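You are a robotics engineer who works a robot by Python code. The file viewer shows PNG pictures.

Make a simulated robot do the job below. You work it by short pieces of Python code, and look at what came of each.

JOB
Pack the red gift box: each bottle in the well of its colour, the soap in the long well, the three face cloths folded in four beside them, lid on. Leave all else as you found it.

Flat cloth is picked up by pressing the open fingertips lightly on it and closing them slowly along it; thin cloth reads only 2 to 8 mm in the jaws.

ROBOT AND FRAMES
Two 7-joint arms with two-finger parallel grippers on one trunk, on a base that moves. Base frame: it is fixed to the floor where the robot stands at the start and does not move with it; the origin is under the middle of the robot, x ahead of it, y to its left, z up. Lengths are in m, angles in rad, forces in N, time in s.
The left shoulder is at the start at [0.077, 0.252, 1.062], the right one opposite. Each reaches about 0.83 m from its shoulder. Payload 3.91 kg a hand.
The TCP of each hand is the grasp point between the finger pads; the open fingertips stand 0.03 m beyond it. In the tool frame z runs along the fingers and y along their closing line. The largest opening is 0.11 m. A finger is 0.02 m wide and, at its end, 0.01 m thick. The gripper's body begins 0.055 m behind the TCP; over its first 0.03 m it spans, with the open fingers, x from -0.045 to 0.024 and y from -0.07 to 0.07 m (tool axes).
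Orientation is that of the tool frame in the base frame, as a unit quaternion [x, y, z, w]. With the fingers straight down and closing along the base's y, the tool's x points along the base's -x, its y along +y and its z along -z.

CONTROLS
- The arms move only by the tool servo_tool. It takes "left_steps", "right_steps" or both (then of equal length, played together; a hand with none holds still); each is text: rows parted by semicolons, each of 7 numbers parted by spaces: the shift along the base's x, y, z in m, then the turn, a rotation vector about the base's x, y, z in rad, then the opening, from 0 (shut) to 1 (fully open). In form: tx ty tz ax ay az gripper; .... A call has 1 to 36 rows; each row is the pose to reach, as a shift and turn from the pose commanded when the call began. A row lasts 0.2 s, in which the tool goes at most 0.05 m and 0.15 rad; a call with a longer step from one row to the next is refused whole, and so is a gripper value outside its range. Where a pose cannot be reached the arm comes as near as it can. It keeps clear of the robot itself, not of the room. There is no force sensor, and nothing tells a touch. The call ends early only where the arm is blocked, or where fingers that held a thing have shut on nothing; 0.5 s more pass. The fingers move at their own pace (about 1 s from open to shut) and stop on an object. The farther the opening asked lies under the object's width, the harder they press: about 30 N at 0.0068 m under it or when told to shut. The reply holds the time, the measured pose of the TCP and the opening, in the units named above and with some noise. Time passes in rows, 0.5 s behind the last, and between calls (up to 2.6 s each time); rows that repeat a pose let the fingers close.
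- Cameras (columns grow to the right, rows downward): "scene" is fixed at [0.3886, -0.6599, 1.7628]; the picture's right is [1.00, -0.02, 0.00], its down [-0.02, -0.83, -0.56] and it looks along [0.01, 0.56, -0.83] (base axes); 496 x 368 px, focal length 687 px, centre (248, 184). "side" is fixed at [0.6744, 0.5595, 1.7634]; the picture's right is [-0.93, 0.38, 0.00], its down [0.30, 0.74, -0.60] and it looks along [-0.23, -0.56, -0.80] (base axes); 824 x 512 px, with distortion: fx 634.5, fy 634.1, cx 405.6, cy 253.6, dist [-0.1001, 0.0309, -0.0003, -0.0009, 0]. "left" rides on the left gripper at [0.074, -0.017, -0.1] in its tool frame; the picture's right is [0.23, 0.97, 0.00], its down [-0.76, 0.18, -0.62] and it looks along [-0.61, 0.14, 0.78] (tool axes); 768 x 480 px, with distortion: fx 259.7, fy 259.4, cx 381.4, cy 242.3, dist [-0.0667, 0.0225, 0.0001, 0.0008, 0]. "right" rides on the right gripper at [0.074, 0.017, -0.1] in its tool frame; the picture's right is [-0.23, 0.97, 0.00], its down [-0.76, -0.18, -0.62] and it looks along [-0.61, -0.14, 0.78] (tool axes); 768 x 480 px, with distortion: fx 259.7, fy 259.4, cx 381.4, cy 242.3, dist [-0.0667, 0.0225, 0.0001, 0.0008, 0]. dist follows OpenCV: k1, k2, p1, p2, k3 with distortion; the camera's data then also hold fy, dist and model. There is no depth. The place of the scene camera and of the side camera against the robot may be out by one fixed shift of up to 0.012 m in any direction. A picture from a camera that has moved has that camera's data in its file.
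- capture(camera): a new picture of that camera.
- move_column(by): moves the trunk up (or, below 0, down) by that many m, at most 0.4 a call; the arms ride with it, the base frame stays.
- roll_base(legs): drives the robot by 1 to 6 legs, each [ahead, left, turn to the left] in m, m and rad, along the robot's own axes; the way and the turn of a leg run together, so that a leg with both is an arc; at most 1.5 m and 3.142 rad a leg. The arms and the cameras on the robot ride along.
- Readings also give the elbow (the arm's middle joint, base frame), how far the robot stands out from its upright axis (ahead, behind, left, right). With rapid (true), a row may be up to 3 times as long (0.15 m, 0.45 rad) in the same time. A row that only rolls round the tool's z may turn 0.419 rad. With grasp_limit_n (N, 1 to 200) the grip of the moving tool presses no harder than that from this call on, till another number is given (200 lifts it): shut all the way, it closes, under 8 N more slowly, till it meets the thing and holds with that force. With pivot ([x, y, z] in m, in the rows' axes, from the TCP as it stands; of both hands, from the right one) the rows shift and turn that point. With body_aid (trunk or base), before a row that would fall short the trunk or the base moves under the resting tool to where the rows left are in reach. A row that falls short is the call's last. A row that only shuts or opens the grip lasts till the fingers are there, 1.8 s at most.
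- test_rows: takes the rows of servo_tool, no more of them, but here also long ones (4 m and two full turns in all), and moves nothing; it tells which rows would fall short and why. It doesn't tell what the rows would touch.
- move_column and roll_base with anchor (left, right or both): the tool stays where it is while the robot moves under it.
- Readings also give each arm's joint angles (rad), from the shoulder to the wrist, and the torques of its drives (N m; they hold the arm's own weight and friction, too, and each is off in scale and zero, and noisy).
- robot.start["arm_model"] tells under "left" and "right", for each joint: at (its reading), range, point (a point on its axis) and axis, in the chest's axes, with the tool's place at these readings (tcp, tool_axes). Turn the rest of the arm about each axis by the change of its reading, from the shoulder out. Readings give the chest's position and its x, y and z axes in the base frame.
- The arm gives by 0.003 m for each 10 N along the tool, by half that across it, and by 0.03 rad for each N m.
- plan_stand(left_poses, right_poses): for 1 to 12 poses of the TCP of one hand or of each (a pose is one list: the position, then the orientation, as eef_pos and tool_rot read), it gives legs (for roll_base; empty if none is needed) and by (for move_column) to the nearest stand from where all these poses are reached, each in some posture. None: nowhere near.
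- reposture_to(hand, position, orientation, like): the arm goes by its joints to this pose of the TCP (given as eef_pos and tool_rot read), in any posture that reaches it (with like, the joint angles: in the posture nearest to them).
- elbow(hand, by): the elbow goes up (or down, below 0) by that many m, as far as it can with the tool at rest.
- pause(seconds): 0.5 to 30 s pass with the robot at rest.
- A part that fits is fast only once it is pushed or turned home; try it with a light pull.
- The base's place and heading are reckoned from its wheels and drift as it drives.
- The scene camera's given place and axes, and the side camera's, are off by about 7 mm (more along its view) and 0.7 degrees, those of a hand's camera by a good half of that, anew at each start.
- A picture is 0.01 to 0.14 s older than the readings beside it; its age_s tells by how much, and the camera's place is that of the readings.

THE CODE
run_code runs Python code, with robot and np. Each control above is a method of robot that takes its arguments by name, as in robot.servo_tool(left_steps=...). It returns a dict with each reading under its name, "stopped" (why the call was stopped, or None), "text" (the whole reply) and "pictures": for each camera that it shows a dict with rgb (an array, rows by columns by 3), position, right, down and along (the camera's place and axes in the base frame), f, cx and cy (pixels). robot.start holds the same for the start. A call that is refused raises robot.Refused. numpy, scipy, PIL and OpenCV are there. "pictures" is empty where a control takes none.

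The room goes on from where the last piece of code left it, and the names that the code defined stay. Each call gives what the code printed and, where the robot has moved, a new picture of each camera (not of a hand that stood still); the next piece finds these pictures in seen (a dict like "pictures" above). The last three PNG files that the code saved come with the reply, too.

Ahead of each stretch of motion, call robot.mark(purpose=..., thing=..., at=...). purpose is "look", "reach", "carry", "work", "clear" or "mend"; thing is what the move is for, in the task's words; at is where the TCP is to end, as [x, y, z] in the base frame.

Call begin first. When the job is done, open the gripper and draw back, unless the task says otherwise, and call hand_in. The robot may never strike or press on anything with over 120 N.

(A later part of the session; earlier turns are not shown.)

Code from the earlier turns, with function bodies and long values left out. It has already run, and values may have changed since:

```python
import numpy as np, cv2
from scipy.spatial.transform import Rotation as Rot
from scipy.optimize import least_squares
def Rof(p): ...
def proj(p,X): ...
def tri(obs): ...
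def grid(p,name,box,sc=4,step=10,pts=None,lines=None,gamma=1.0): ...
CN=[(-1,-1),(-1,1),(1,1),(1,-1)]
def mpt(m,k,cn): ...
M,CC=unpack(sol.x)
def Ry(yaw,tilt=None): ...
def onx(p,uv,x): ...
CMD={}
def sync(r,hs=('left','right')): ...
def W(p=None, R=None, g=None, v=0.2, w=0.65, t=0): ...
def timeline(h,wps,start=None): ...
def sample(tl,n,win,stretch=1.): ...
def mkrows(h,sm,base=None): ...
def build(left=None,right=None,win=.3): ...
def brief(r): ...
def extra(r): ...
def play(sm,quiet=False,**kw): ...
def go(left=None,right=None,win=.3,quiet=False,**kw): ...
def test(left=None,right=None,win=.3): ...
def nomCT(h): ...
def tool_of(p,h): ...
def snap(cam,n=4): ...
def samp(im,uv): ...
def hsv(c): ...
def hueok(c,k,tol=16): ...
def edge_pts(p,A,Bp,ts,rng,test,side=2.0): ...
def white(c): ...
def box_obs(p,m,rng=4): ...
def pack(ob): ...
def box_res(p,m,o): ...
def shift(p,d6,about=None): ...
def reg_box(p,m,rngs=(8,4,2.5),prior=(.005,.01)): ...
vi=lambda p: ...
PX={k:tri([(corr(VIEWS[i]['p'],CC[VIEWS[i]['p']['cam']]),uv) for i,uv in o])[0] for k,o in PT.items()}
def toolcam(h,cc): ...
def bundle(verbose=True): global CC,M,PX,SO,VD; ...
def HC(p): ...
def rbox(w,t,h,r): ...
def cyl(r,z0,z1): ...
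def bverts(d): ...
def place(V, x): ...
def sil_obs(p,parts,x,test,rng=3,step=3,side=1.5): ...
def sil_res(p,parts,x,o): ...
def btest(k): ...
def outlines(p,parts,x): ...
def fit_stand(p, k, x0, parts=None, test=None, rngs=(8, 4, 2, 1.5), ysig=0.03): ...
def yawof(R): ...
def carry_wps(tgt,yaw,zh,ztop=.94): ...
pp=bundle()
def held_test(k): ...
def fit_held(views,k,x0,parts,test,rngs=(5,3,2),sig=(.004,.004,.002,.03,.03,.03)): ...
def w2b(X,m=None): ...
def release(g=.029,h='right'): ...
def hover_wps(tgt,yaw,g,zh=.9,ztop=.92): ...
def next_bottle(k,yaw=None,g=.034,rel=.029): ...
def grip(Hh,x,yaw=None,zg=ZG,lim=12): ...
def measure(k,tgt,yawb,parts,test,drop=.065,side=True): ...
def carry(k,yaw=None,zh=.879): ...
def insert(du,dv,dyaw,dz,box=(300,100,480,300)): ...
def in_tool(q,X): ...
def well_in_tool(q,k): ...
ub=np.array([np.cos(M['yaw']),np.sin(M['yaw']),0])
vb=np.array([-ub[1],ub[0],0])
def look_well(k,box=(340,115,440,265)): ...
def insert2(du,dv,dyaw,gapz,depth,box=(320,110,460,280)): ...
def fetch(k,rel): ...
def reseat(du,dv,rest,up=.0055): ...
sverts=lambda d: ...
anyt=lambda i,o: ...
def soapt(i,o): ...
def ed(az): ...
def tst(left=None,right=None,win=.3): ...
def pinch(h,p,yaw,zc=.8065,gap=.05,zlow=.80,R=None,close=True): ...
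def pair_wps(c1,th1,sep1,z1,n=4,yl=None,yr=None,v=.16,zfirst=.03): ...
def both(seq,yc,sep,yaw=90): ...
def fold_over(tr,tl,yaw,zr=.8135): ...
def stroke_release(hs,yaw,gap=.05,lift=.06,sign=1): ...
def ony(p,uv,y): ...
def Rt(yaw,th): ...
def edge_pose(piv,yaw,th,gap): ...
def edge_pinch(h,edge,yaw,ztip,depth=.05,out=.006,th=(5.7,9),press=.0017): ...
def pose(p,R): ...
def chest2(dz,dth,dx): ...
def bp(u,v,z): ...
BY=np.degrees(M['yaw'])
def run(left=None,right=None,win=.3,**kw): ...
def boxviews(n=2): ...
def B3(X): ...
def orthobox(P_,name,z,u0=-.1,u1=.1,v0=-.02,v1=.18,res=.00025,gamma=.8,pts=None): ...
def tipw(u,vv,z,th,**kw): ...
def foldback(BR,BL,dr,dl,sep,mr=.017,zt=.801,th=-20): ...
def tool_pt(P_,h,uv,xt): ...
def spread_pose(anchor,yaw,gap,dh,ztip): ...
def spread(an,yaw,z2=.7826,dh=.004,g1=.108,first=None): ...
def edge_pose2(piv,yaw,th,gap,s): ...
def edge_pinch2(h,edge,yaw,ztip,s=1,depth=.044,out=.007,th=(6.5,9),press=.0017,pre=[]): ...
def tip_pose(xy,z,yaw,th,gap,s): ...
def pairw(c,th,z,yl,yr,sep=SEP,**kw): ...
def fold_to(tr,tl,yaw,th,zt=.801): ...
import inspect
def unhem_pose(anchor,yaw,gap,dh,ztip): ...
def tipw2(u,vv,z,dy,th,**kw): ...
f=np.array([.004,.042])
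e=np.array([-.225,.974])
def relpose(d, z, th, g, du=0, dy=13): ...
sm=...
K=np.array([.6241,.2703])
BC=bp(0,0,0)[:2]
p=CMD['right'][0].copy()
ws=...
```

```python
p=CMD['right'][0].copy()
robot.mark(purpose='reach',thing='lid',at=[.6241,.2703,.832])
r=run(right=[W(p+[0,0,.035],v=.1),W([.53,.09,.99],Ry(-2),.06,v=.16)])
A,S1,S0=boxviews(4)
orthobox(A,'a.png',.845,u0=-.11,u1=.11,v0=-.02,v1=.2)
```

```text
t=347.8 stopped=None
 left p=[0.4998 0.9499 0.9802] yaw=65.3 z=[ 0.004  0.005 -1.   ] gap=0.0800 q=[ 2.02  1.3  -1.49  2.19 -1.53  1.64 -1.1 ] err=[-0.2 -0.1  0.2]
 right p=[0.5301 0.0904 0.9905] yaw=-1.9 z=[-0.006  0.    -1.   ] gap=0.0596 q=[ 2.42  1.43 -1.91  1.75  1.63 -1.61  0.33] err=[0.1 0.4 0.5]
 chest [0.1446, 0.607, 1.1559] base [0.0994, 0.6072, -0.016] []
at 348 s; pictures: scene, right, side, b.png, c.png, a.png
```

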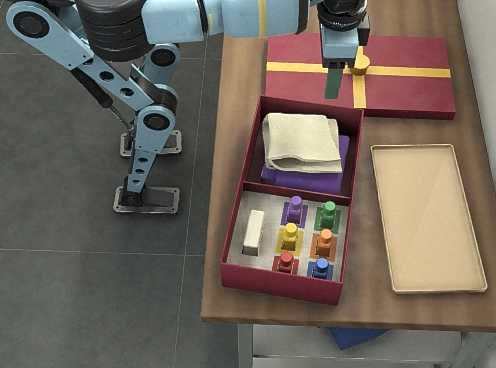

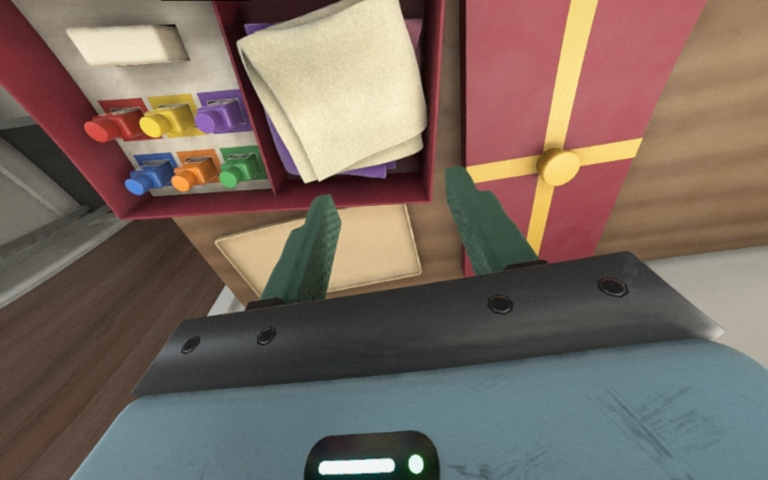

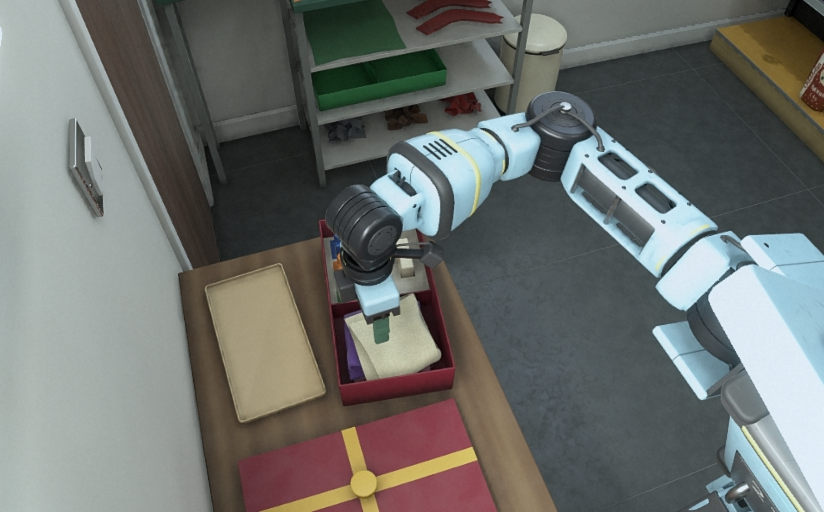

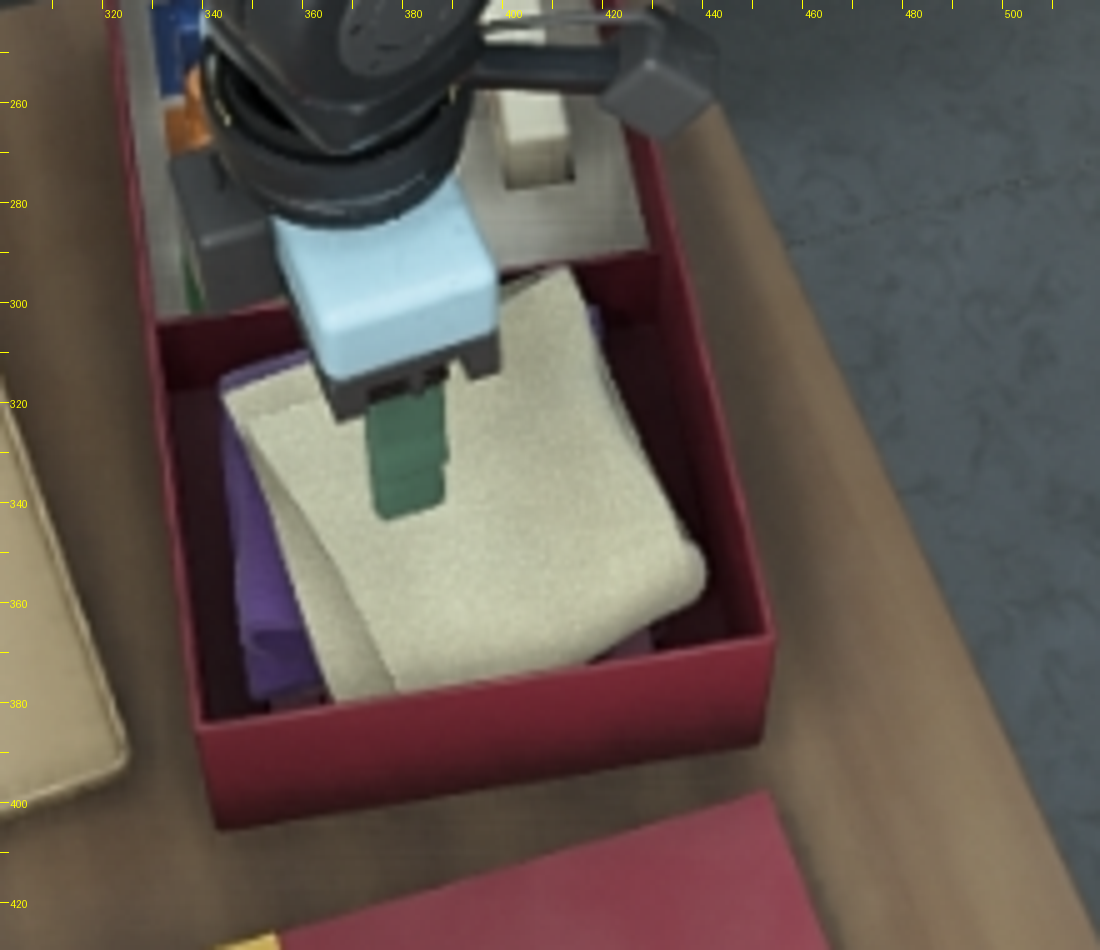

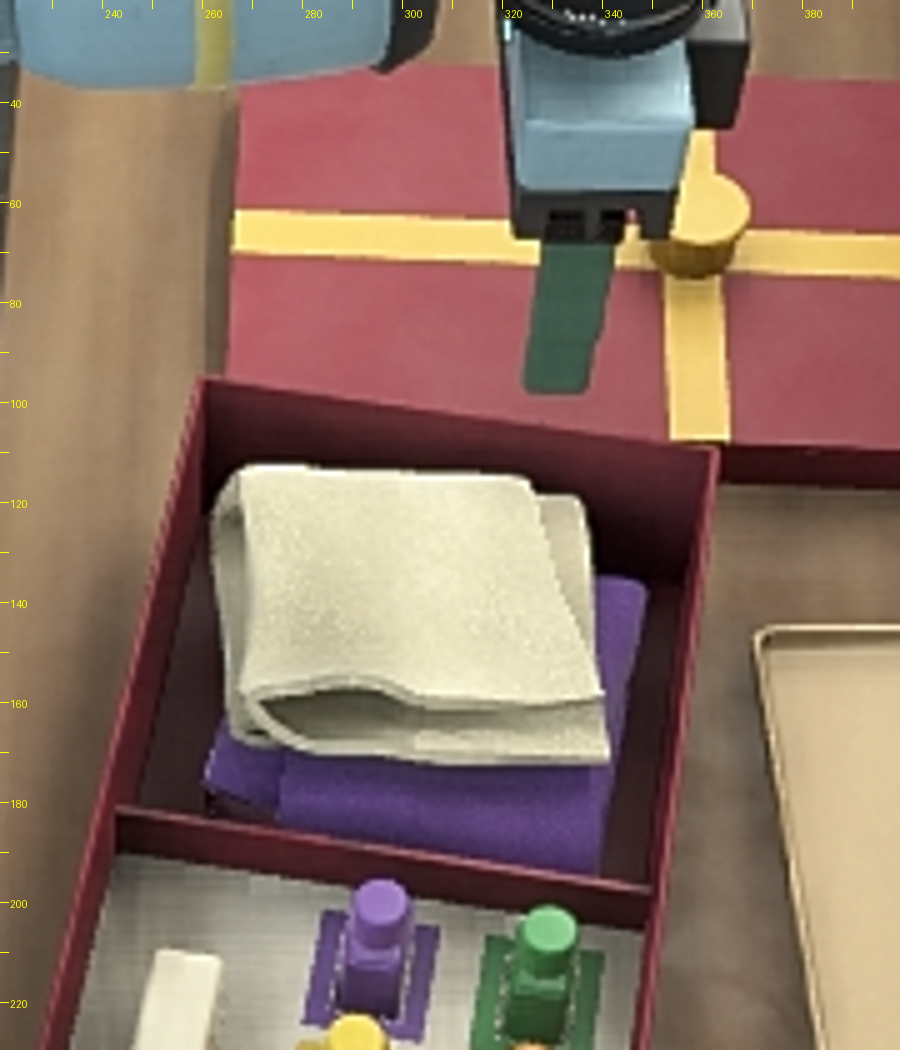

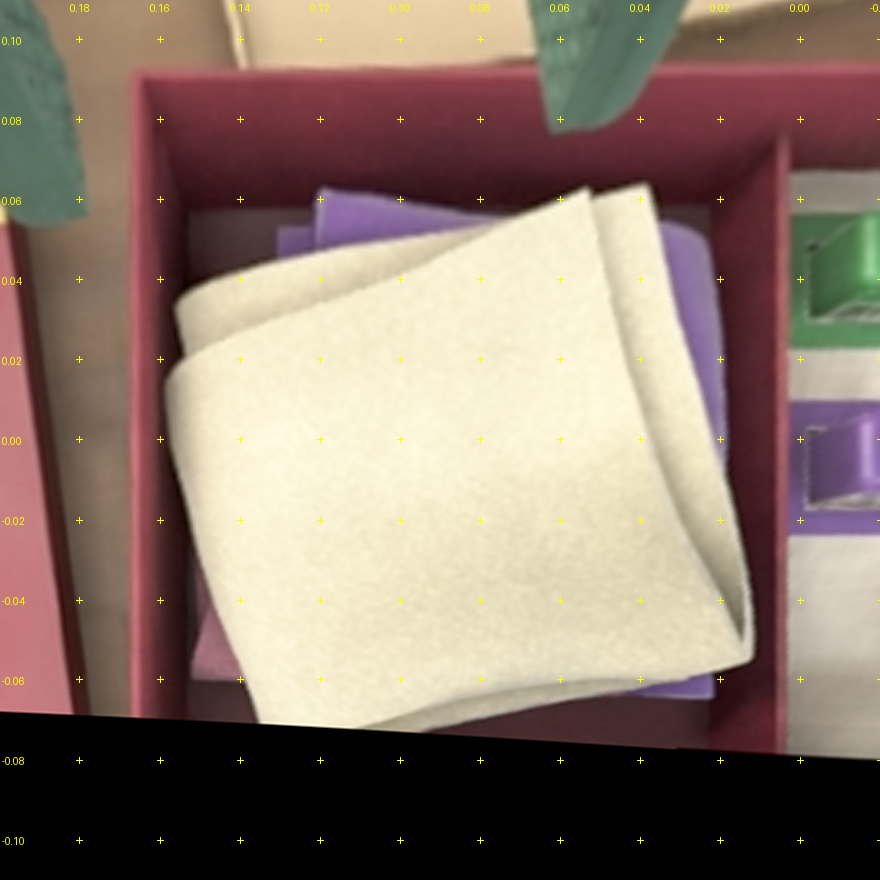

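```python
Aq,o,d=reg_box(A,M); print('reg',d,o['rms'] if o else None)
for obs in [[(S0,(340,158)),(S1,(348,323)),(Aq,(318,181))],[(S0,(341,171.5)),(S1,(343.5,318.5)),(Aq,(304,184))],[(S0,(268,159)),(S1,(411,293)),(Aq,(238,42))],[(S0,(325,116)),(Aq,(427,126))],[(S0,(266,114)),(S1,(438,352))]]:
    X,e_=tri([(p,np.array(uv)) for p,uv in obs]); print(w2b(X),X[2],e_)
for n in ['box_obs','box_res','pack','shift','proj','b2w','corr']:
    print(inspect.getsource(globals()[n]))
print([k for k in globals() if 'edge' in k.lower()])
```

```text
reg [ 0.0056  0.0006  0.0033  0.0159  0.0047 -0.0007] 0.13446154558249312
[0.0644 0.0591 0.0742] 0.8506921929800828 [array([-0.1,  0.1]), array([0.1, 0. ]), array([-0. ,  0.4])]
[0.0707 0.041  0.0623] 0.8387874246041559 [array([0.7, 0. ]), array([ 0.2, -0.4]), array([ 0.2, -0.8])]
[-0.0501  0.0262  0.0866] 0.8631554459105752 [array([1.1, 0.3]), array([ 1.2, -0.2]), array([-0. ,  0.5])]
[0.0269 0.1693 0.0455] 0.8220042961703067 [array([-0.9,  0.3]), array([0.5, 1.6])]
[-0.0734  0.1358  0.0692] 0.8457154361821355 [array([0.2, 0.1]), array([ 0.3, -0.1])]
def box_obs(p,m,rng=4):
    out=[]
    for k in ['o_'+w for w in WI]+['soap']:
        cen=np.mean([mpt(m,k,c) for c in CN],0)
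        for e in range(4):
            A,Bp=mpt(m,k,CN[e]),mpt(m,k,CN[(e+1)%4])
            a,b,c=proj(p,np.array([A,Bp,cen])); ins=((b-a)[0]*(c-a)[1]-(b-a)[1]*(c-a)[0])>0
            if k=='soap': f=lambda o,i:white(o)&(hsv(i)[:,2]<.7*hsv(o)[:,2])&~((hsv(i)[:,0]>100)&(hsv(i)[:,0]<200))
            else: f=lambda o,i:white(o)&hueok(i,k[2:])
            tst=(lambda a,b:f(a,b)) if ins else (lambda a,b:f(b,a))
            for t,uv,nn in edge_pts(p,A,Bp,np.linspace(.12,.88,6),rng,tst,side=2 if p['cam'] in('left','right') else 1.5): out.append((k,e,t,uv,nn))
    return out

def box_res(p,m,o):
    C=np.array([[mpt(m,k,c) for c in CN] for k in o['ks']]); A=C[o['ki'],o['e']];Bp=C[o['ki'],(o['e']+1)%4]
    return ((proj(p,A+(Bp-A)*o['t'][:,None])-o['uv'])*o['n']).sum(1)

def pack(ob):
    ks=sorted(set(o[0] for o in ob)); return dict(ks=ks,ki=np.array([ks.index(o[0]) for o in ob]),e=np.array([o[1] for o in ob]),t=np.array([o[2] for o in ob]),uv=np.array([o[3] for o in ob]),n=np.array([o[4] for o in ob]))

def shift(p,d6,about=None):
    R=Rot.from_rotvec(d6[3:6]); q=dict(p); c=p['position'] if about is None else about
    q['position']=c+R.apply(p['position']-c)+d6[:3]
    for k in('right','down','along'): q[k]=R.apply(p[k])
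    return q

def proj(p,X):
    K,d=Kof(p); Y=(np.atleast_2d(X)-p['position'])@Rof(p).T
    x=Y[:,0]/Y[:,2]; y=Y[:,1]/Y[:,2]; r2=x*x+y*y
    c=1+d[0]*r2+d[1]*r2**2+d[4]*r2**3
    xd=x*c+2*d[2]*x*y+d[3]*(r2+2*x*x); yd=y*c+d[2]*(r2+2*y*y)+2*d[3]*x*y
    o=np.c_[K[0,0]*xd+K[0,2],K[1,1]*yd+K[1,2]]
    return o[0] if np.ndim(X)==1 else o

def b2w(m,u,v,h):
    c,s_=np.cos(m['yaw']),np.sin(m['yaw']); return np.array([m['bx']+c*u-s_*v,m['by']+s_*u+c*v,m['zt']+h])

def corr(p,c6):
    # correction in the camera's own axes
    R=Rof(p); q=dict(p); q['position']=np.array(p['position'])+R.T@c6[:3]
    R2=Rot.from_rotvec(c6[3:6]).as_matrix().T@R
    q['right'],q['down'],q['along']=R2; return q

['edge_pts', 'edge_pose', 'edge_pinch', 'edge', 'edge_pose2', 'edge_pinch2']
at 348 s; pictures: none, as the robot has not moved
```

```python
grid(S0,'a.png',(255,20,470,130),5); grid(S1,'b.png',(225,385,510,512),4); grid(A,'c.png',(440,0,730,290),3)
```

```text
at 348 s; pictures: a.png, b.png, c.png
```

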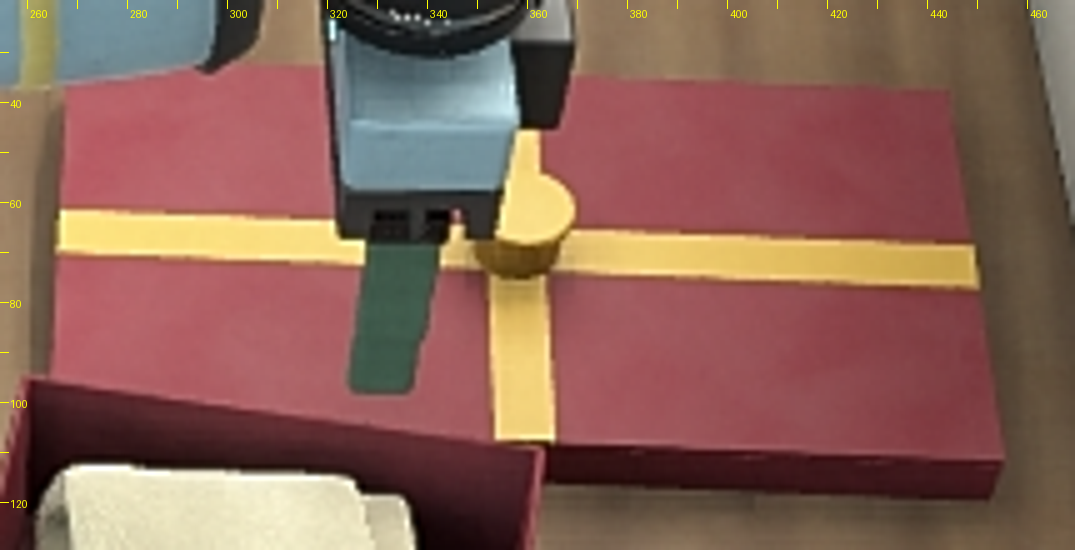

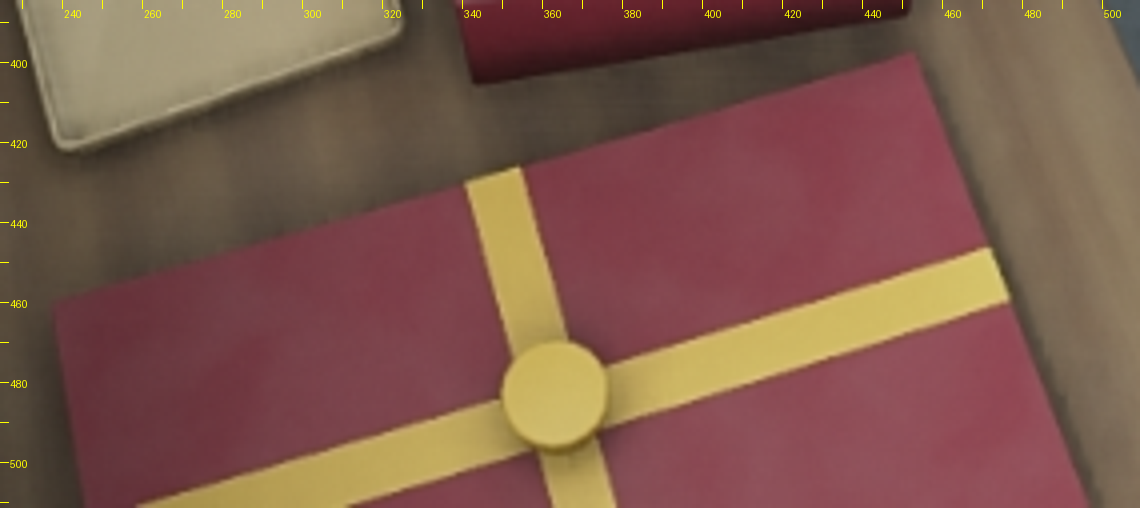

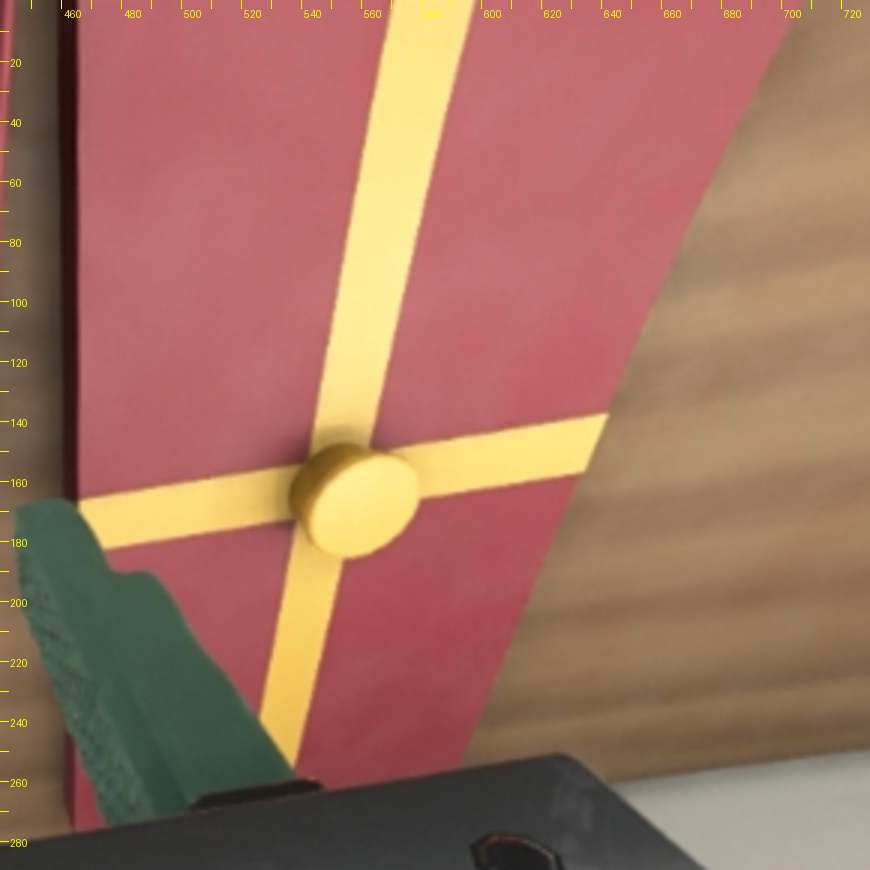

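```python
def isred(c,vmin=.18):
    H=hsv(c); return ((H[:,0]>335)|(H[:,0]<8))&(H[:,1]>.3)&(H[:,2]>vmin)
def isyel(c):
    H=hsv(c); return (H[:,0]>36)&(H[:,0]<60)&(H[:,1]>.35)&(H[:,2]>.5)
def iswood(c):
    H=hsv(c); return (H[:,0]>15)&(H[:,0]<45)&(H[:,1]>.12)&(H[:,1]<.55)&(H[:,2]<.8)
def isgrey(c):
    H=hsv(c); return H[:,1]<.25
def Vv(c): return hsv(c)[:,2]
# lid frame: a = long axis, b = short axis, origin top centre
def lid_edges(D):
    L,Wd,rw,dep=D['L'],D['W'],D['rw'],D['dep']; E=[]
    for s in(-1,1):
        E.append(('top',[-L,s*Wd,0],[L,s*Wd,0],[0,s,0],24)); E.append(('top',[s*L,-Wd,0],[s*L,Wd,0],[s,0,0],16))
        for t in(-1,1):
            E.append(('rib',[t*.035,s*rw,.0005],[t*L,s*rw,.0005],[0,s,0],12)); E.append(('rib',[s*rw,t*.035,.0005],[s*rw,t*Wd,.0005],[s,0,0],6))
    return E
def T6(x): return x[:3],Rot.from_rotvec(x[3:6])*Rot.from_euler('z',x[6])
def lid_obs(p,x,D,rng):
    c,R=T6(x); out=[]
    for i,(k,A_,B_,n_,m) in enumerate(lid_edges(D)):
        Aw,Bw=c+R.apply(A_),c+R.apply(B_); mid=(Aw+Bw)/2
        if ((mid-p['position'])@p['along'])<.02: pass
        ts=np.linspace(.05,.95,m)
        for t in ts:
            X=Aw+(Bw-Aw)*t; Y=(X-p['position'])@Rof(p).T
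            if Y[2]<.03 or np.hypot(Y[0],Y[1])/Y[2]>1.9: continue
            a_,b_,c_=proj(p,np.array([X,X+(Bw-Aw)*.01,X+R.apply(n_)*.002])); outp=((b_-a_)[0]*(c_-a_)[1]-(b_-a_)[1]*(c_-a_)[0])>0
            if k=='rib': f_=lambda i_,o_:isyel(i_)&isred(o_)
            else: f_=lambda i_,o_:isred(i_,.3)&(iswood(o_)|isgrey(o_)|(isred(o_,0)&(Vv(o_)<.6*Vv(i_))))
            for tt,uv,nn in edge_pts(p,Aw,Bw,np.array([t]),rng,(lambda a,b:f_(a,b)) if outp else (lambda a,b:f_(b,a)),side=2): out.append((i,tt,uv,nn*(1 if outp else -1)))
    return out
def lid_res(p,x,D,ob):
    if not ob: return np.zeros(0)
    c,R=T6(x); E=lid_edges(D); X=np.array([np.array(E[i][1])*(1-t)+np.array(E[i][2])*t for i,t,_,_ in ob])
    return ((proj(p,c+R.apply(X))-np.array([o[2] for o in ob]))*np.array([o[3] for o in ob])).sum(1)
def lid_fit(views,x0,D,free=(),rngs=(5,3,2),prior=(.02,.02,.02,.03,.03,1e-6,.1),quiet=False):
    x=np.array(x0,float); D=dict(D); pr=np.array(prior)
    for rng in rngs:
        obs=[lid_obs(p,x,D,rng) for p in views]
        def F(z):
            D2=D|dict(zip(free,z[7:])); return np.r_[np.concatenate([lid_res(p,z[:7],D2,o) for p,o in zip(views,obs)])/.25,(z[:7]-x0)/pr]
        so=least_squares(F,np.r_[x,[D[k] for k in free]],loss='cauchy',f_scale=2 if rng<4 else 5,x_scale=.01)
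        x=so.x[:7]; D|=dict(zip(free,so.x[7:]))
    sd=np.sqrt(np.diag(np.linalg.inv(so.jac.T@so.jac)))
    if not quiet:
        print('lid',np.round(x[:3],4),'tilt',np.round(np.degrees(x[3:5]),2),'yaw',round(np.degrees(x[6]),2),{k:round(float(v),4) for k,v in D.items()},'sd',np.round(sd*1000,2))
        print([(len(o),round(float(np.median(np.abs(lid_res(p,x,D,o)))*1.48),2)) if o else 0 for p,o in zip(views,obs)])
    return x,D,obs
def lid_show(p,x,D,ob,name,box,sc):
    c,R=T6(x); grid(p,name,box,sc,pts=[o[2] for o in ob],lines=[proj(p,c+R.apply(np.linspace(A_,B_,12))) for k,A_,B_,n_,m in lid_edges(D) if k=='top'])
D0=dict(L=.176,W=.098,rw=.011,dep=.0225); x0=np.array([.6241,.2703,.799,0,0,0,np.radians(-4.6)])
xl,DL,ob=lid_fit([S0,S1],x0,D0,free=('L','W','rw'))
lid_show(S0,xl,DL,ob[0],'a.png',(255,20,470,130),5); lid_show(S1,xl,DL,ob[1],'b.png',(225,385,510,512),4)
xl2,DL2,ob=lid_fit([S0,S1,Aq],x0,D0,free=('L','W','rw'))
```

```text
lid [0.624  0.2694 0.7991] tilt [-0.05  0.24] yaw -4.85 {'L': 0.177, 'W': 0.0979, 'rw': 0.0112, 'dep': 0.0225} sd [0.06 0.06 0.09 1.44 0.78 0.   0.45 0.08 0.1  0.05]
[(112, 0.23), (88, 0.1)]
lid [0.6242 0.2695 0.7994] tilt [0.17 0.21] yaw -4.82 {'L': 0.1769, 'W': 0.0982, 'rw': 0.0113, 'dep': 0.0225} sd [0.05 0.05 0.07 0.97 0.61 0.   0.35 0.08 0.07 0.03]
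[(110, 0.29), (88, 0.1), (89, 0.2)]
at 348 s; pictures: a.png, b.png
```

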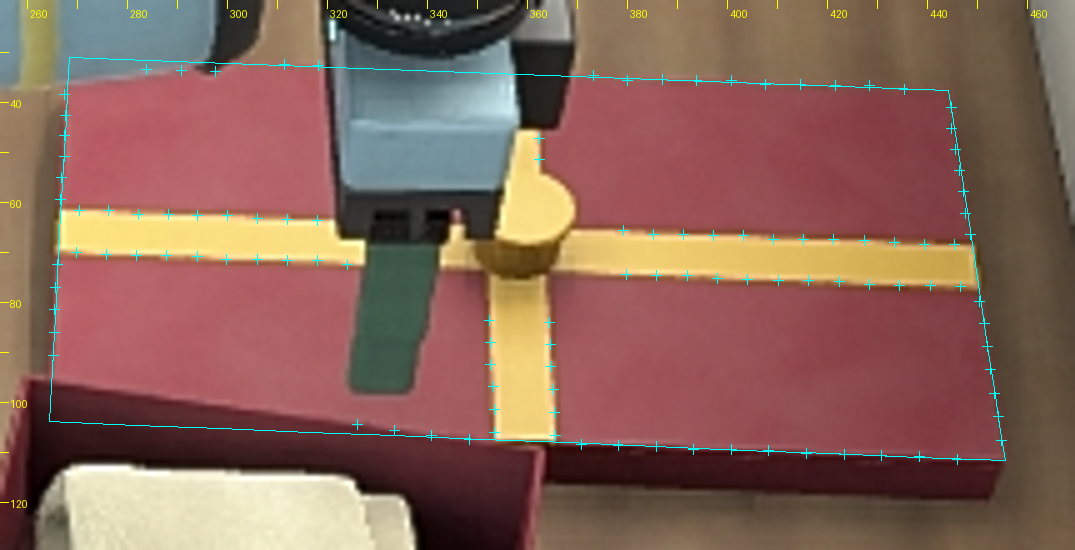

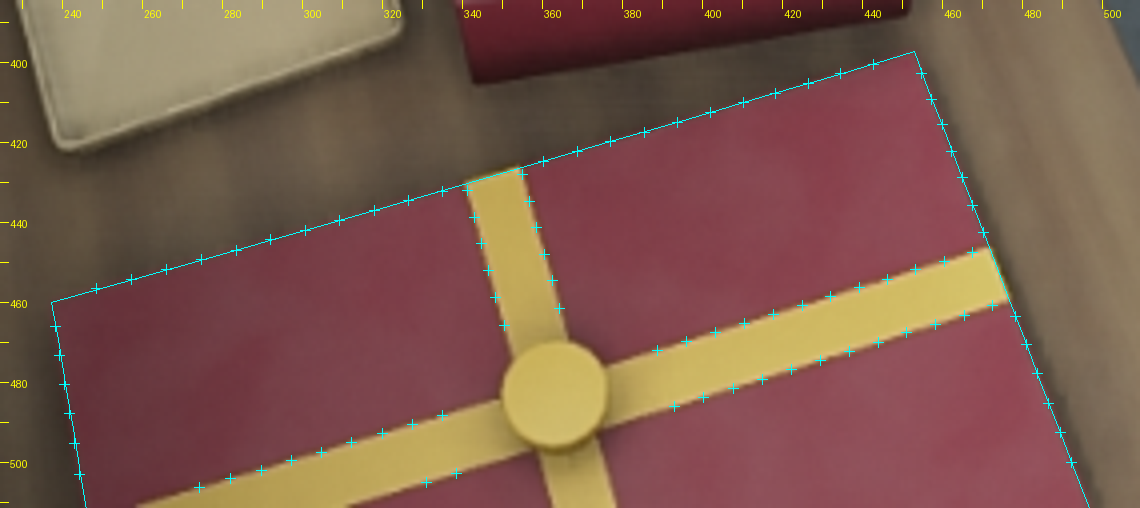

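```python
def fit_box(views,m):
    m=dict(m)
    for rng in (3,2):
        os_=[pack(box_obs(p,m,rng)) for p in views]
        F=lambda z:np.concatenate([box_res(p,m|dict(bx=z[0],by=z[1],yaw=z[2],zt=z[3]),o) for p,o in zip(views,os_)])/.25
        so=least_squares(F,[m['bx'],m['by'],m['yaw'],m['zt']],loss='cauchy',f_scale=2,x_scale=.01); m|=dict(zip(('bx','by','yaw','zt'),so.x))
    print('box',np.round([m['bx'],m['by'],m['zt']],4),round(np.degrees(m['yaw']),2),[len(o['e']) for o in os_]); return m
M2=fit_box([S0,S1],M)
def rimshow(p,m,name,box,sc):
    top=[mpt(m,'top',c) for c in CN]; bot=[mpt(m,'bot',c) for c in CN]
    grid(p,name,box,sc,pts=[proj(p,X) for X in top+bot])
rimshow(S0,M2,'a.png',(210,85,375,315),5); rimshow(S1,M2,'b.png',(305,195,470,415),5)
# rim silhouette offsets in mm
def rim_off(p,m):
    out={}
    for nm,(c0,c1,n_) in {'+u':((1,-1),(1,1),(1,0)),'-u':((-1,-1),(-1,1),(-1,0)),'+v':((-1,1),(1,1),(0,1)),'-v':((-1,-1),(1,-1),(0,-1))}.items():
        Aw,Bw=mpt(m,'top',c0),mpt(m,'top',c1); nw=n_[0]*ub+n_[1]*vb; L=[]
        for t in np.linspace(.04,.96,30):
            X=Aw+(Bw-Aw)*t; Y=(X-p['position'])@Rof(p).T
            if Y[2]<.03 or np.hypot(Y[0],Y[1])/Y[2]>1.9: continue
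            a_,b_,c_=proj(p,np.array([X,X+(Bw-Aw)*.01,X+nw*.001])); outp=((b_-a_)[0]*(c_-a_)[1]-(b_-a_)[1]*(c_-a_)[0])>0
            f_=lambda i_,o_:isred(i_,.15)&(iswood(o_)|isgrey(o_))
            for tt,uv,nn in edge_pts(p,Aw,Bw,np.array([t]),2.5,(lambda a,b:f_(a,b)) if outp else (lambda a,b:f_(b,a)),side=1.5): L.append((t,((uv-a_)@nn)/((c_-a_)@nn)))
        if len(L)>5:
            L=np.array(L); k=np.polyfit(L[:,0]-.5,L[:,1],1); out[nm]=(len(L),round(k[1],2),round(k[0],2))
    return out
for p_ in(S0,S1,Aq): print(rim_off(p_,M2))
```

```text
box [ 0.4824 -0.0255  0.7762] -12.4 [95, 11]
{'+u': (23, np.float64(1.0), np.float64(-0.13)), '-u': (22, np.float64(0.47), np.float64(-0.25))}
{'+u': (30, np.float64(0.47), np.float64(-0.95)), '-u': (17, np.float64(1.07), np.float64(1.98))}
{'+u': (16, np.float64(0.68), np.float64(-0.54)), '+v': (17, np.float64(0.09), np.float64(0.77)), '-v': (6, np.float64(1.77), np.float64(0.18))}
at 348 s; pictures: a.png, b.png
```

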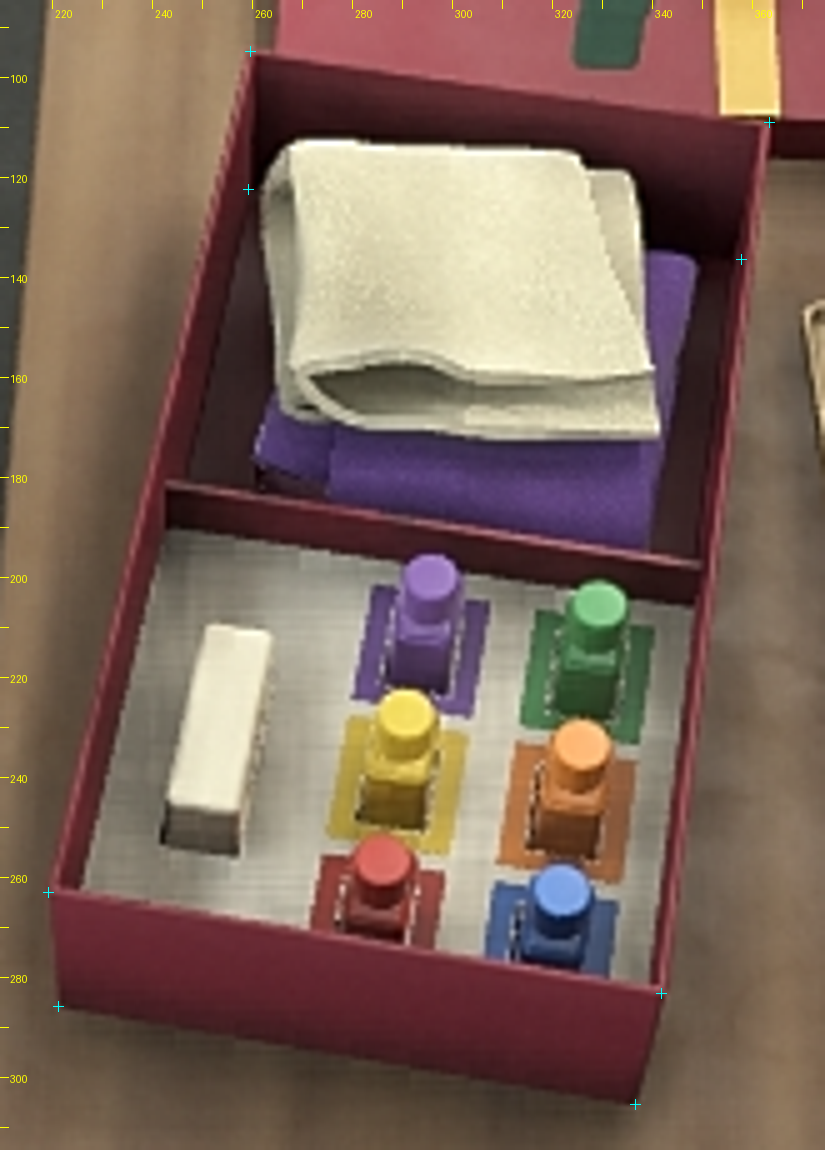

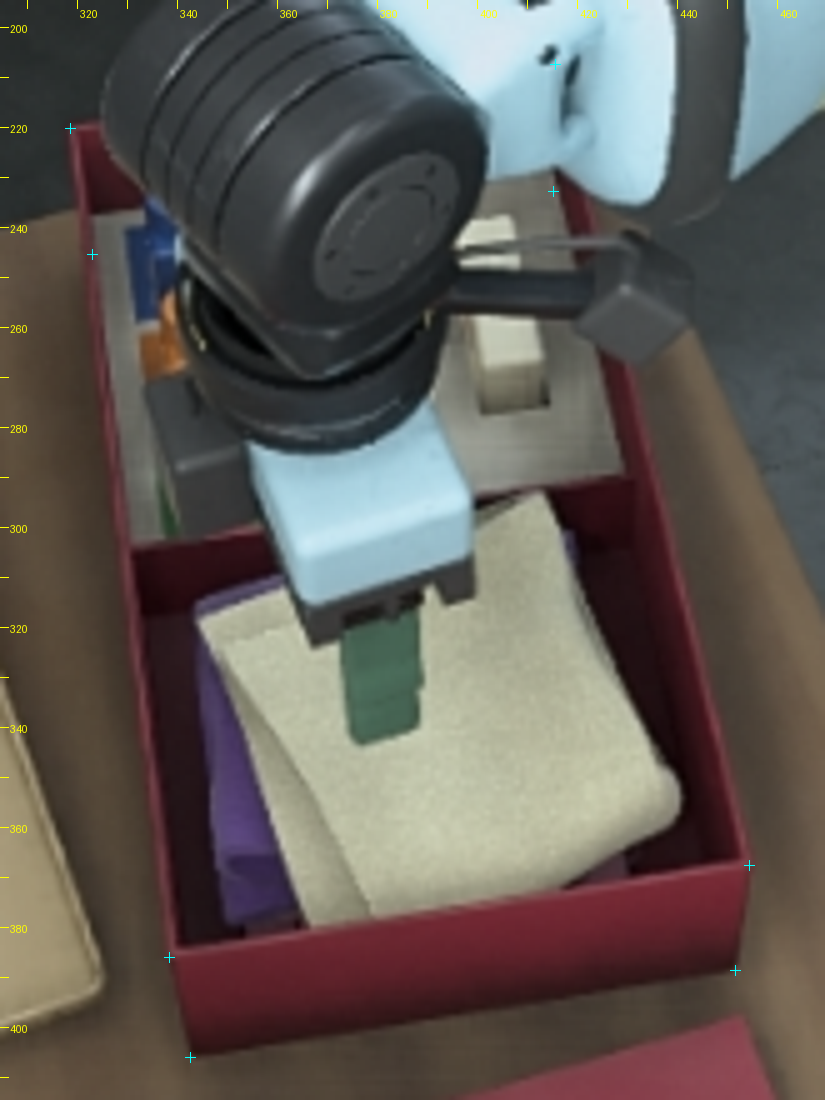

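```python
M=M2 if False else M
K=xl[:2]+np.array([-.004,-.001])
robot.mark(purpose='reach',thing='lid',at=[float(K[0]),float(K[1]),.831])
r=run(right=[W([K[0]-.01,K[1]-.025,.93],Ry(-4.8),.06,v=.2),W([*K,.872],v=.12)])
a=snap('right',4); S0=pp[0]|{'rgb':snap('scene',4)['rgb']}; S1=pp[1]|{'rgb':snap('side',4)['rgb']}
xh,_,ob=lid_fit([HC(a)],xl,DL,prior=(.02,.02,.02,.01,.01,1e-6,.1),rngs=(10,4,2))
lid_show(HC(a),xh,DL,ob[0],'a.png',(150,0,620,300),2.4)
print(a['tcp'])
```

```text
t=350.0 stopped=None
 left p=[0.4996 0.95   0.98  ] yaw=64.8 z=[ 0.004  0.005 -1.   ] gap=0.0800 q=[ 2.04  1.3  -1.51  2.19 -1.53  1.63 -1.11] err=[-0.4  0.   0. ]
 right p=[0.6202 0.2688 0.8727] yaw=-5.0 z=[-0.006  0.004 -1.   ] gap=0.0596 q=[ 2.17  0.92 -2.03  1.66  1.64 -1.23  0.79] err=[0.2 0.4 0.7]
 chest [0.1449, 0.6071, 1.1548] base [0.0994, 0.6072, -0.016] []
lid [0.6191 0.2646 0.7978] tilt [-0.62 -0.4 ] yaw -4.44 {'L': 0.177, 'W': 0.0979, 'rw': 0.0112, 'dep': 0.0225} sd [0.05 0.04 0.09 1.05 1.49 0.   0.41]
[(63, 0.1)]
[0.6201 0.2687 0.8726]
at 350 s; pictures: scene, right, side, a.png
```

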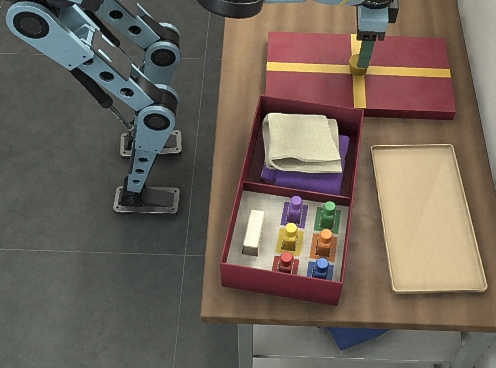

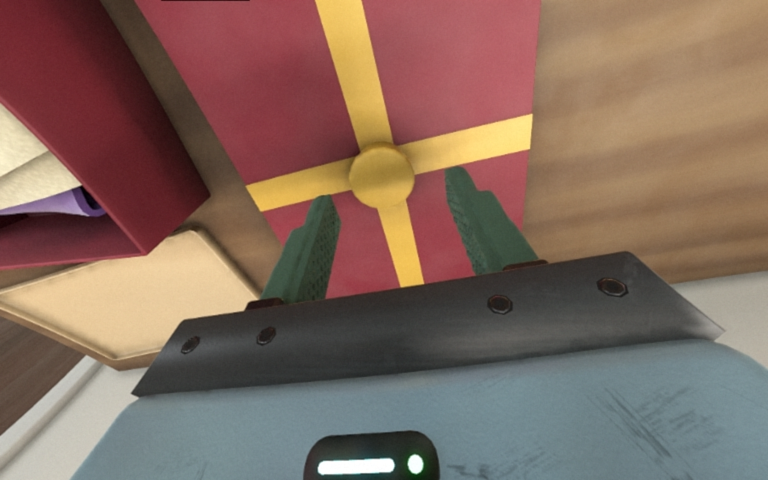

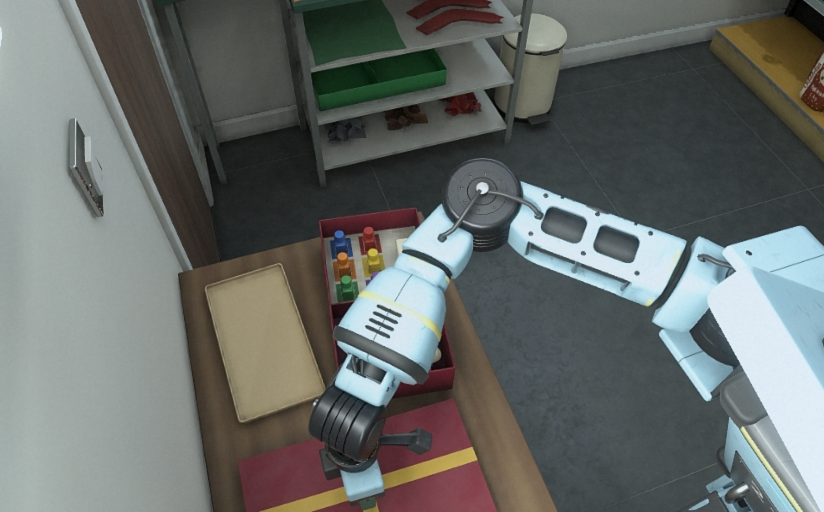

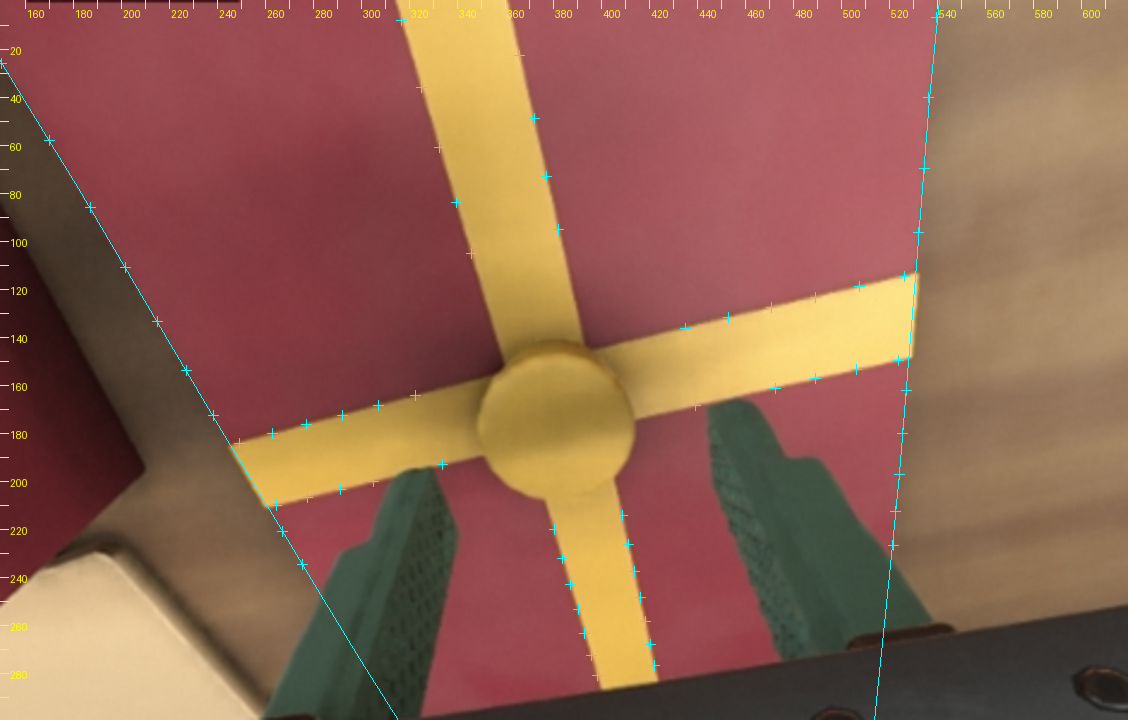

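```python
pk=np.r_[xh[:2],.8312]
robot.mark(purpose='reach',thing='lid',at=[float(v) for v in pk])
r=run(right=[W(pk+[0,0,.02],Ry(-4.6),.055,v=.08),W(pk,g=.048,v=.05)],win=.2,quiet=True)
print(r['right_eef_pos'])
r=play({'right':[(pk,Ry(-4.6),0.)]},grasp_limit_n=22)
a=snap('right',4)
xh,_,ob=lid_fit([HC(a)],xh,DL,prior=(.02,.02,.02,.02,.02,1e-6,.1),rngs=(8,4,2))
lid_show(HC(a),xh,DL,ob[0],'a.png',(100,0,680,300),2)
print(a['tcp'],r['right_joint_torques'] if 'right_joint_torques' in r else [k for k in r])
```

```text
[0.6192, 0.264, 0.8315]
t=352.5 stopped=None
 left p=[0.4997 0.95   0.98  ] yaw=64.8 z=[ 0.004  0.005 -1.   ] gap=0.0800 q=[ 2.04  1.3  -1.51  2.19 -1.53  1.63 -1.11] err=[-0.3  0.   0. ]
 right p=[0.6192 0.264  0.8316] yaw=-4.9 z=[-0.006  0.004 -1.   ] gap=0.0389 q=[ 2.08  0.91 -2.03  1.62  1.6  -1.15  0.78] err=[ 0.1 -0.6  0.4]
 chest [0.145, 0.6072, 1.1548] base [0.0994, 0.6072, -0.016] []
lid [0.6186 0.2638 0.7983] tilt [-0.6  -0.41] yaw -4.34 {'L': 0.177, 'W': 0.0979, 'rw': 0.0112, 'dep': 0.0225} sd [0.05 0.04 0.06 0.77 1.02 0.   0.43]
[(53, 0.16)]
[0.6193 0.2641 0.8317] ['stopped', 'text', 'time_s', 'left_eef_pos', 'left_tool_rot', 'left_finger_gap', 'left_joint angles', 'left_joint torques', 'left_elbow', 'right_eef_pos', 'right_tool_rot', 'right_finger_gap', 'right_joint angles', 'right_joint torques', 'right_elbow', "right joints allow a turn about the tool's z of", 'trunk travel left (down, up)', 'robot x, y, heading', 'stands out', 'chest position', 'chest axes', 'pictures']
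at 353 s; pictures: scene, right, side, a.png
```

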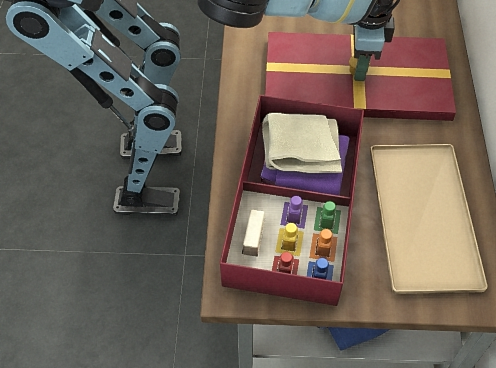

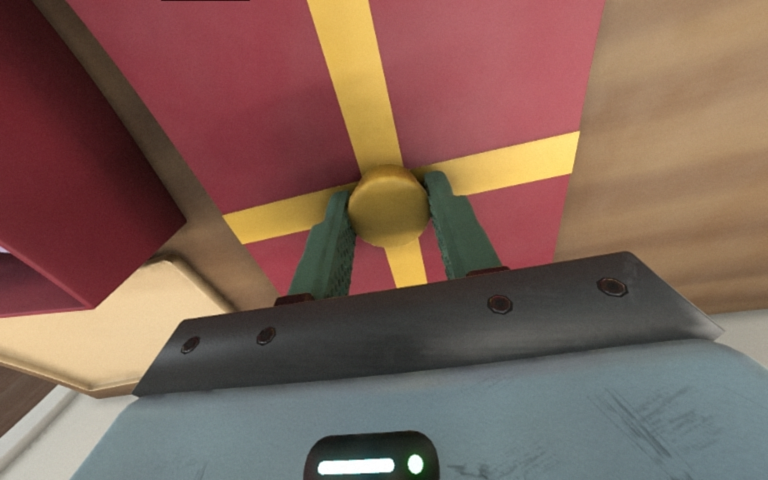

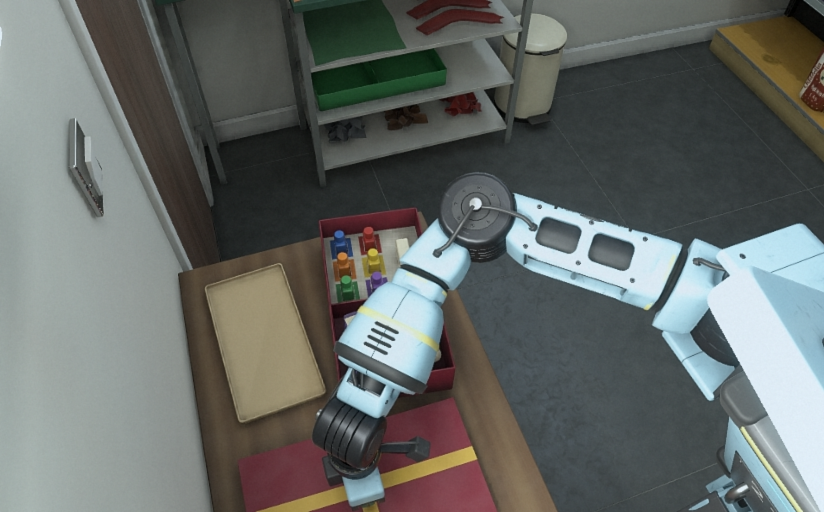

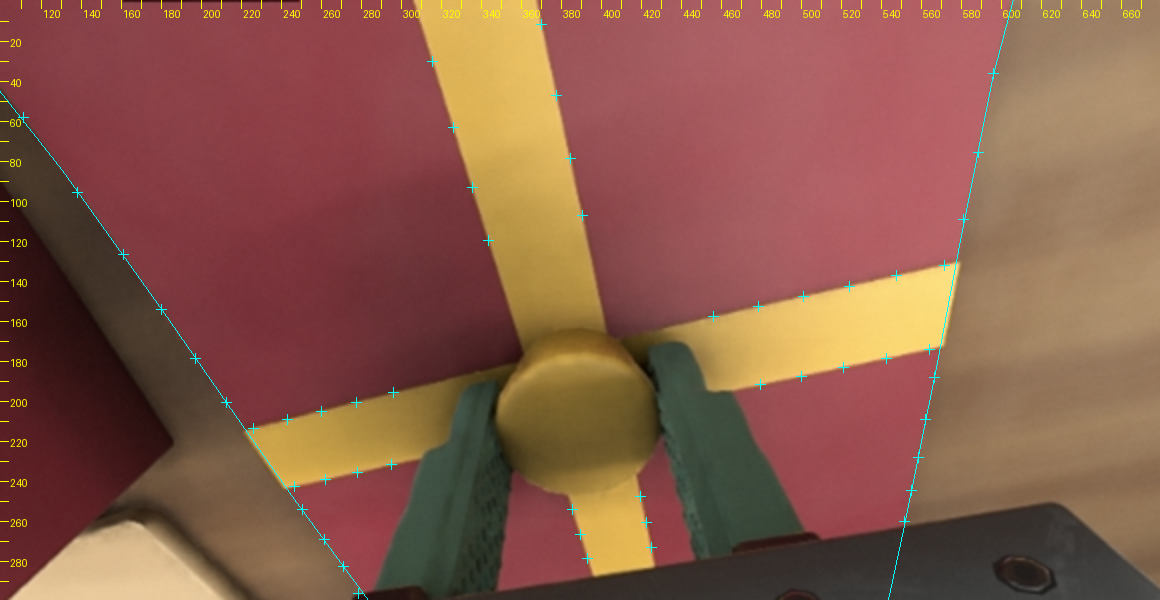

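```python
tq0=np.array(r['right_joint torques'])
T=np.array([.4785,-.0275])
ws=[W(pk+[0,0,.03],v=.08),W(pk+[-.005,-.005,.105],Ry(-2),v=.14),W([.55,.125,.955],Ry(38),v=.16,w=.6),W([T[0]+.004,T[1]+.008,.946],Ry(76),v=.16,w=.6),W([*T,.928],Ry(77.85),v=.05)]
robot.mark(purpose='carry',thing='lid',at=[float(T[0]),float(T[1]),.886])
r=run(right=ws,win=.4)
def lidnow(xg,show=True,n=4):
    global S0,S1
    a=snap('right',n); S0=pp[0]|{'rgb':snap('scene',n)['rgb']}; S1=pp[1]|{'rgb':snap('side',n)['rgb']}
    x,_,ob=lid_fit([S0,S1],xg,DL,rngs=(6,3,2))
    if show:
        lid_show(S0,x,DL,ob[0],'a.png',(205,65,385,315),4); lid_show(S1,x,DL,ob[1],'b.png',(300,180,475,415),4)
    q=w2b(x[:3],M2); print('in box frame u,v (mm)',np.round(q[:2]*1000,1),'top z',round(x[2],4),'dyaw',round(np.degrees(x[6]-M2['yaw'])-90,2),'tilt about u,v',np.round(np.degrees([x[3:6]@ub,x[3:6]@vb]),2))
    return x,a
xn,a=lidnow(np.array([M2['bx'],M2['by'],.928-.031,0,0,0,np.radians(77.6)]))
xh2,_,ob=lid_fit([HC(a)],np.r_[a['tcp']-[0,0,.033],0,0,0,np.radians(77.85)],DL,rngs=(8,4,2)); print(a['tcp'])
```

```text
t=356.9 stopped=None
 left p=[0.4998 0.9499 0.9801] yaw=64.8 z=[ 0.004  0.005 -1.   ] gap=0.0800 q=[ 2.04  1.3  -1.51  2.19 -1.53  1.63 -1.11] err=[-0.2 -0.1  0.1]
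 right p=[ 0.4791 -0.0283  0.9283] yaw=77.8 z=[-0.007 -0.001 -1.   ] gap=0.0389 q=[ 2.24  1.6  -1.87  1.55  1.57 -1.5  -1.42] err=[ 0.6 -0.8  0.3]
 chest [0.1449, 0.607, 1.1553] base [0.0994, 0.6072, -0.016] []
lid [ 0.4857 -0.0269  0.8975] tilt [ 1.6 -0.4] yaw 78.3 {'L': 0.177, 'W': 0.0979, 'rw': 0.0112, 'dep': 0.0225} sd [0.05 0.08 0.11 1.1  1.68 0.   0.39]
[(102, 0.33), (97, 0.2)]
in box frame u,v (mm) [ 3.5 -0.7] top z 0.8975 dyaw 0.7 tilt about u,v [ 1.64 -0.05]
lid [ 0.4791 -0.0292  0.8948] tilt [ 0.51 -0.53] yaw 78.4 {'L': 0.177, 'W': 0.0979, 'rw': 0.0112, 'dep': 0.0225} sd [0.04 0.06 0.1  1.57 0.93 0.   0.46]
[(43, 0.19)]
[ 0.479  -0.0286  0.9283]
at 357 s; pictures: scene, right, side, a.png, b.png
```

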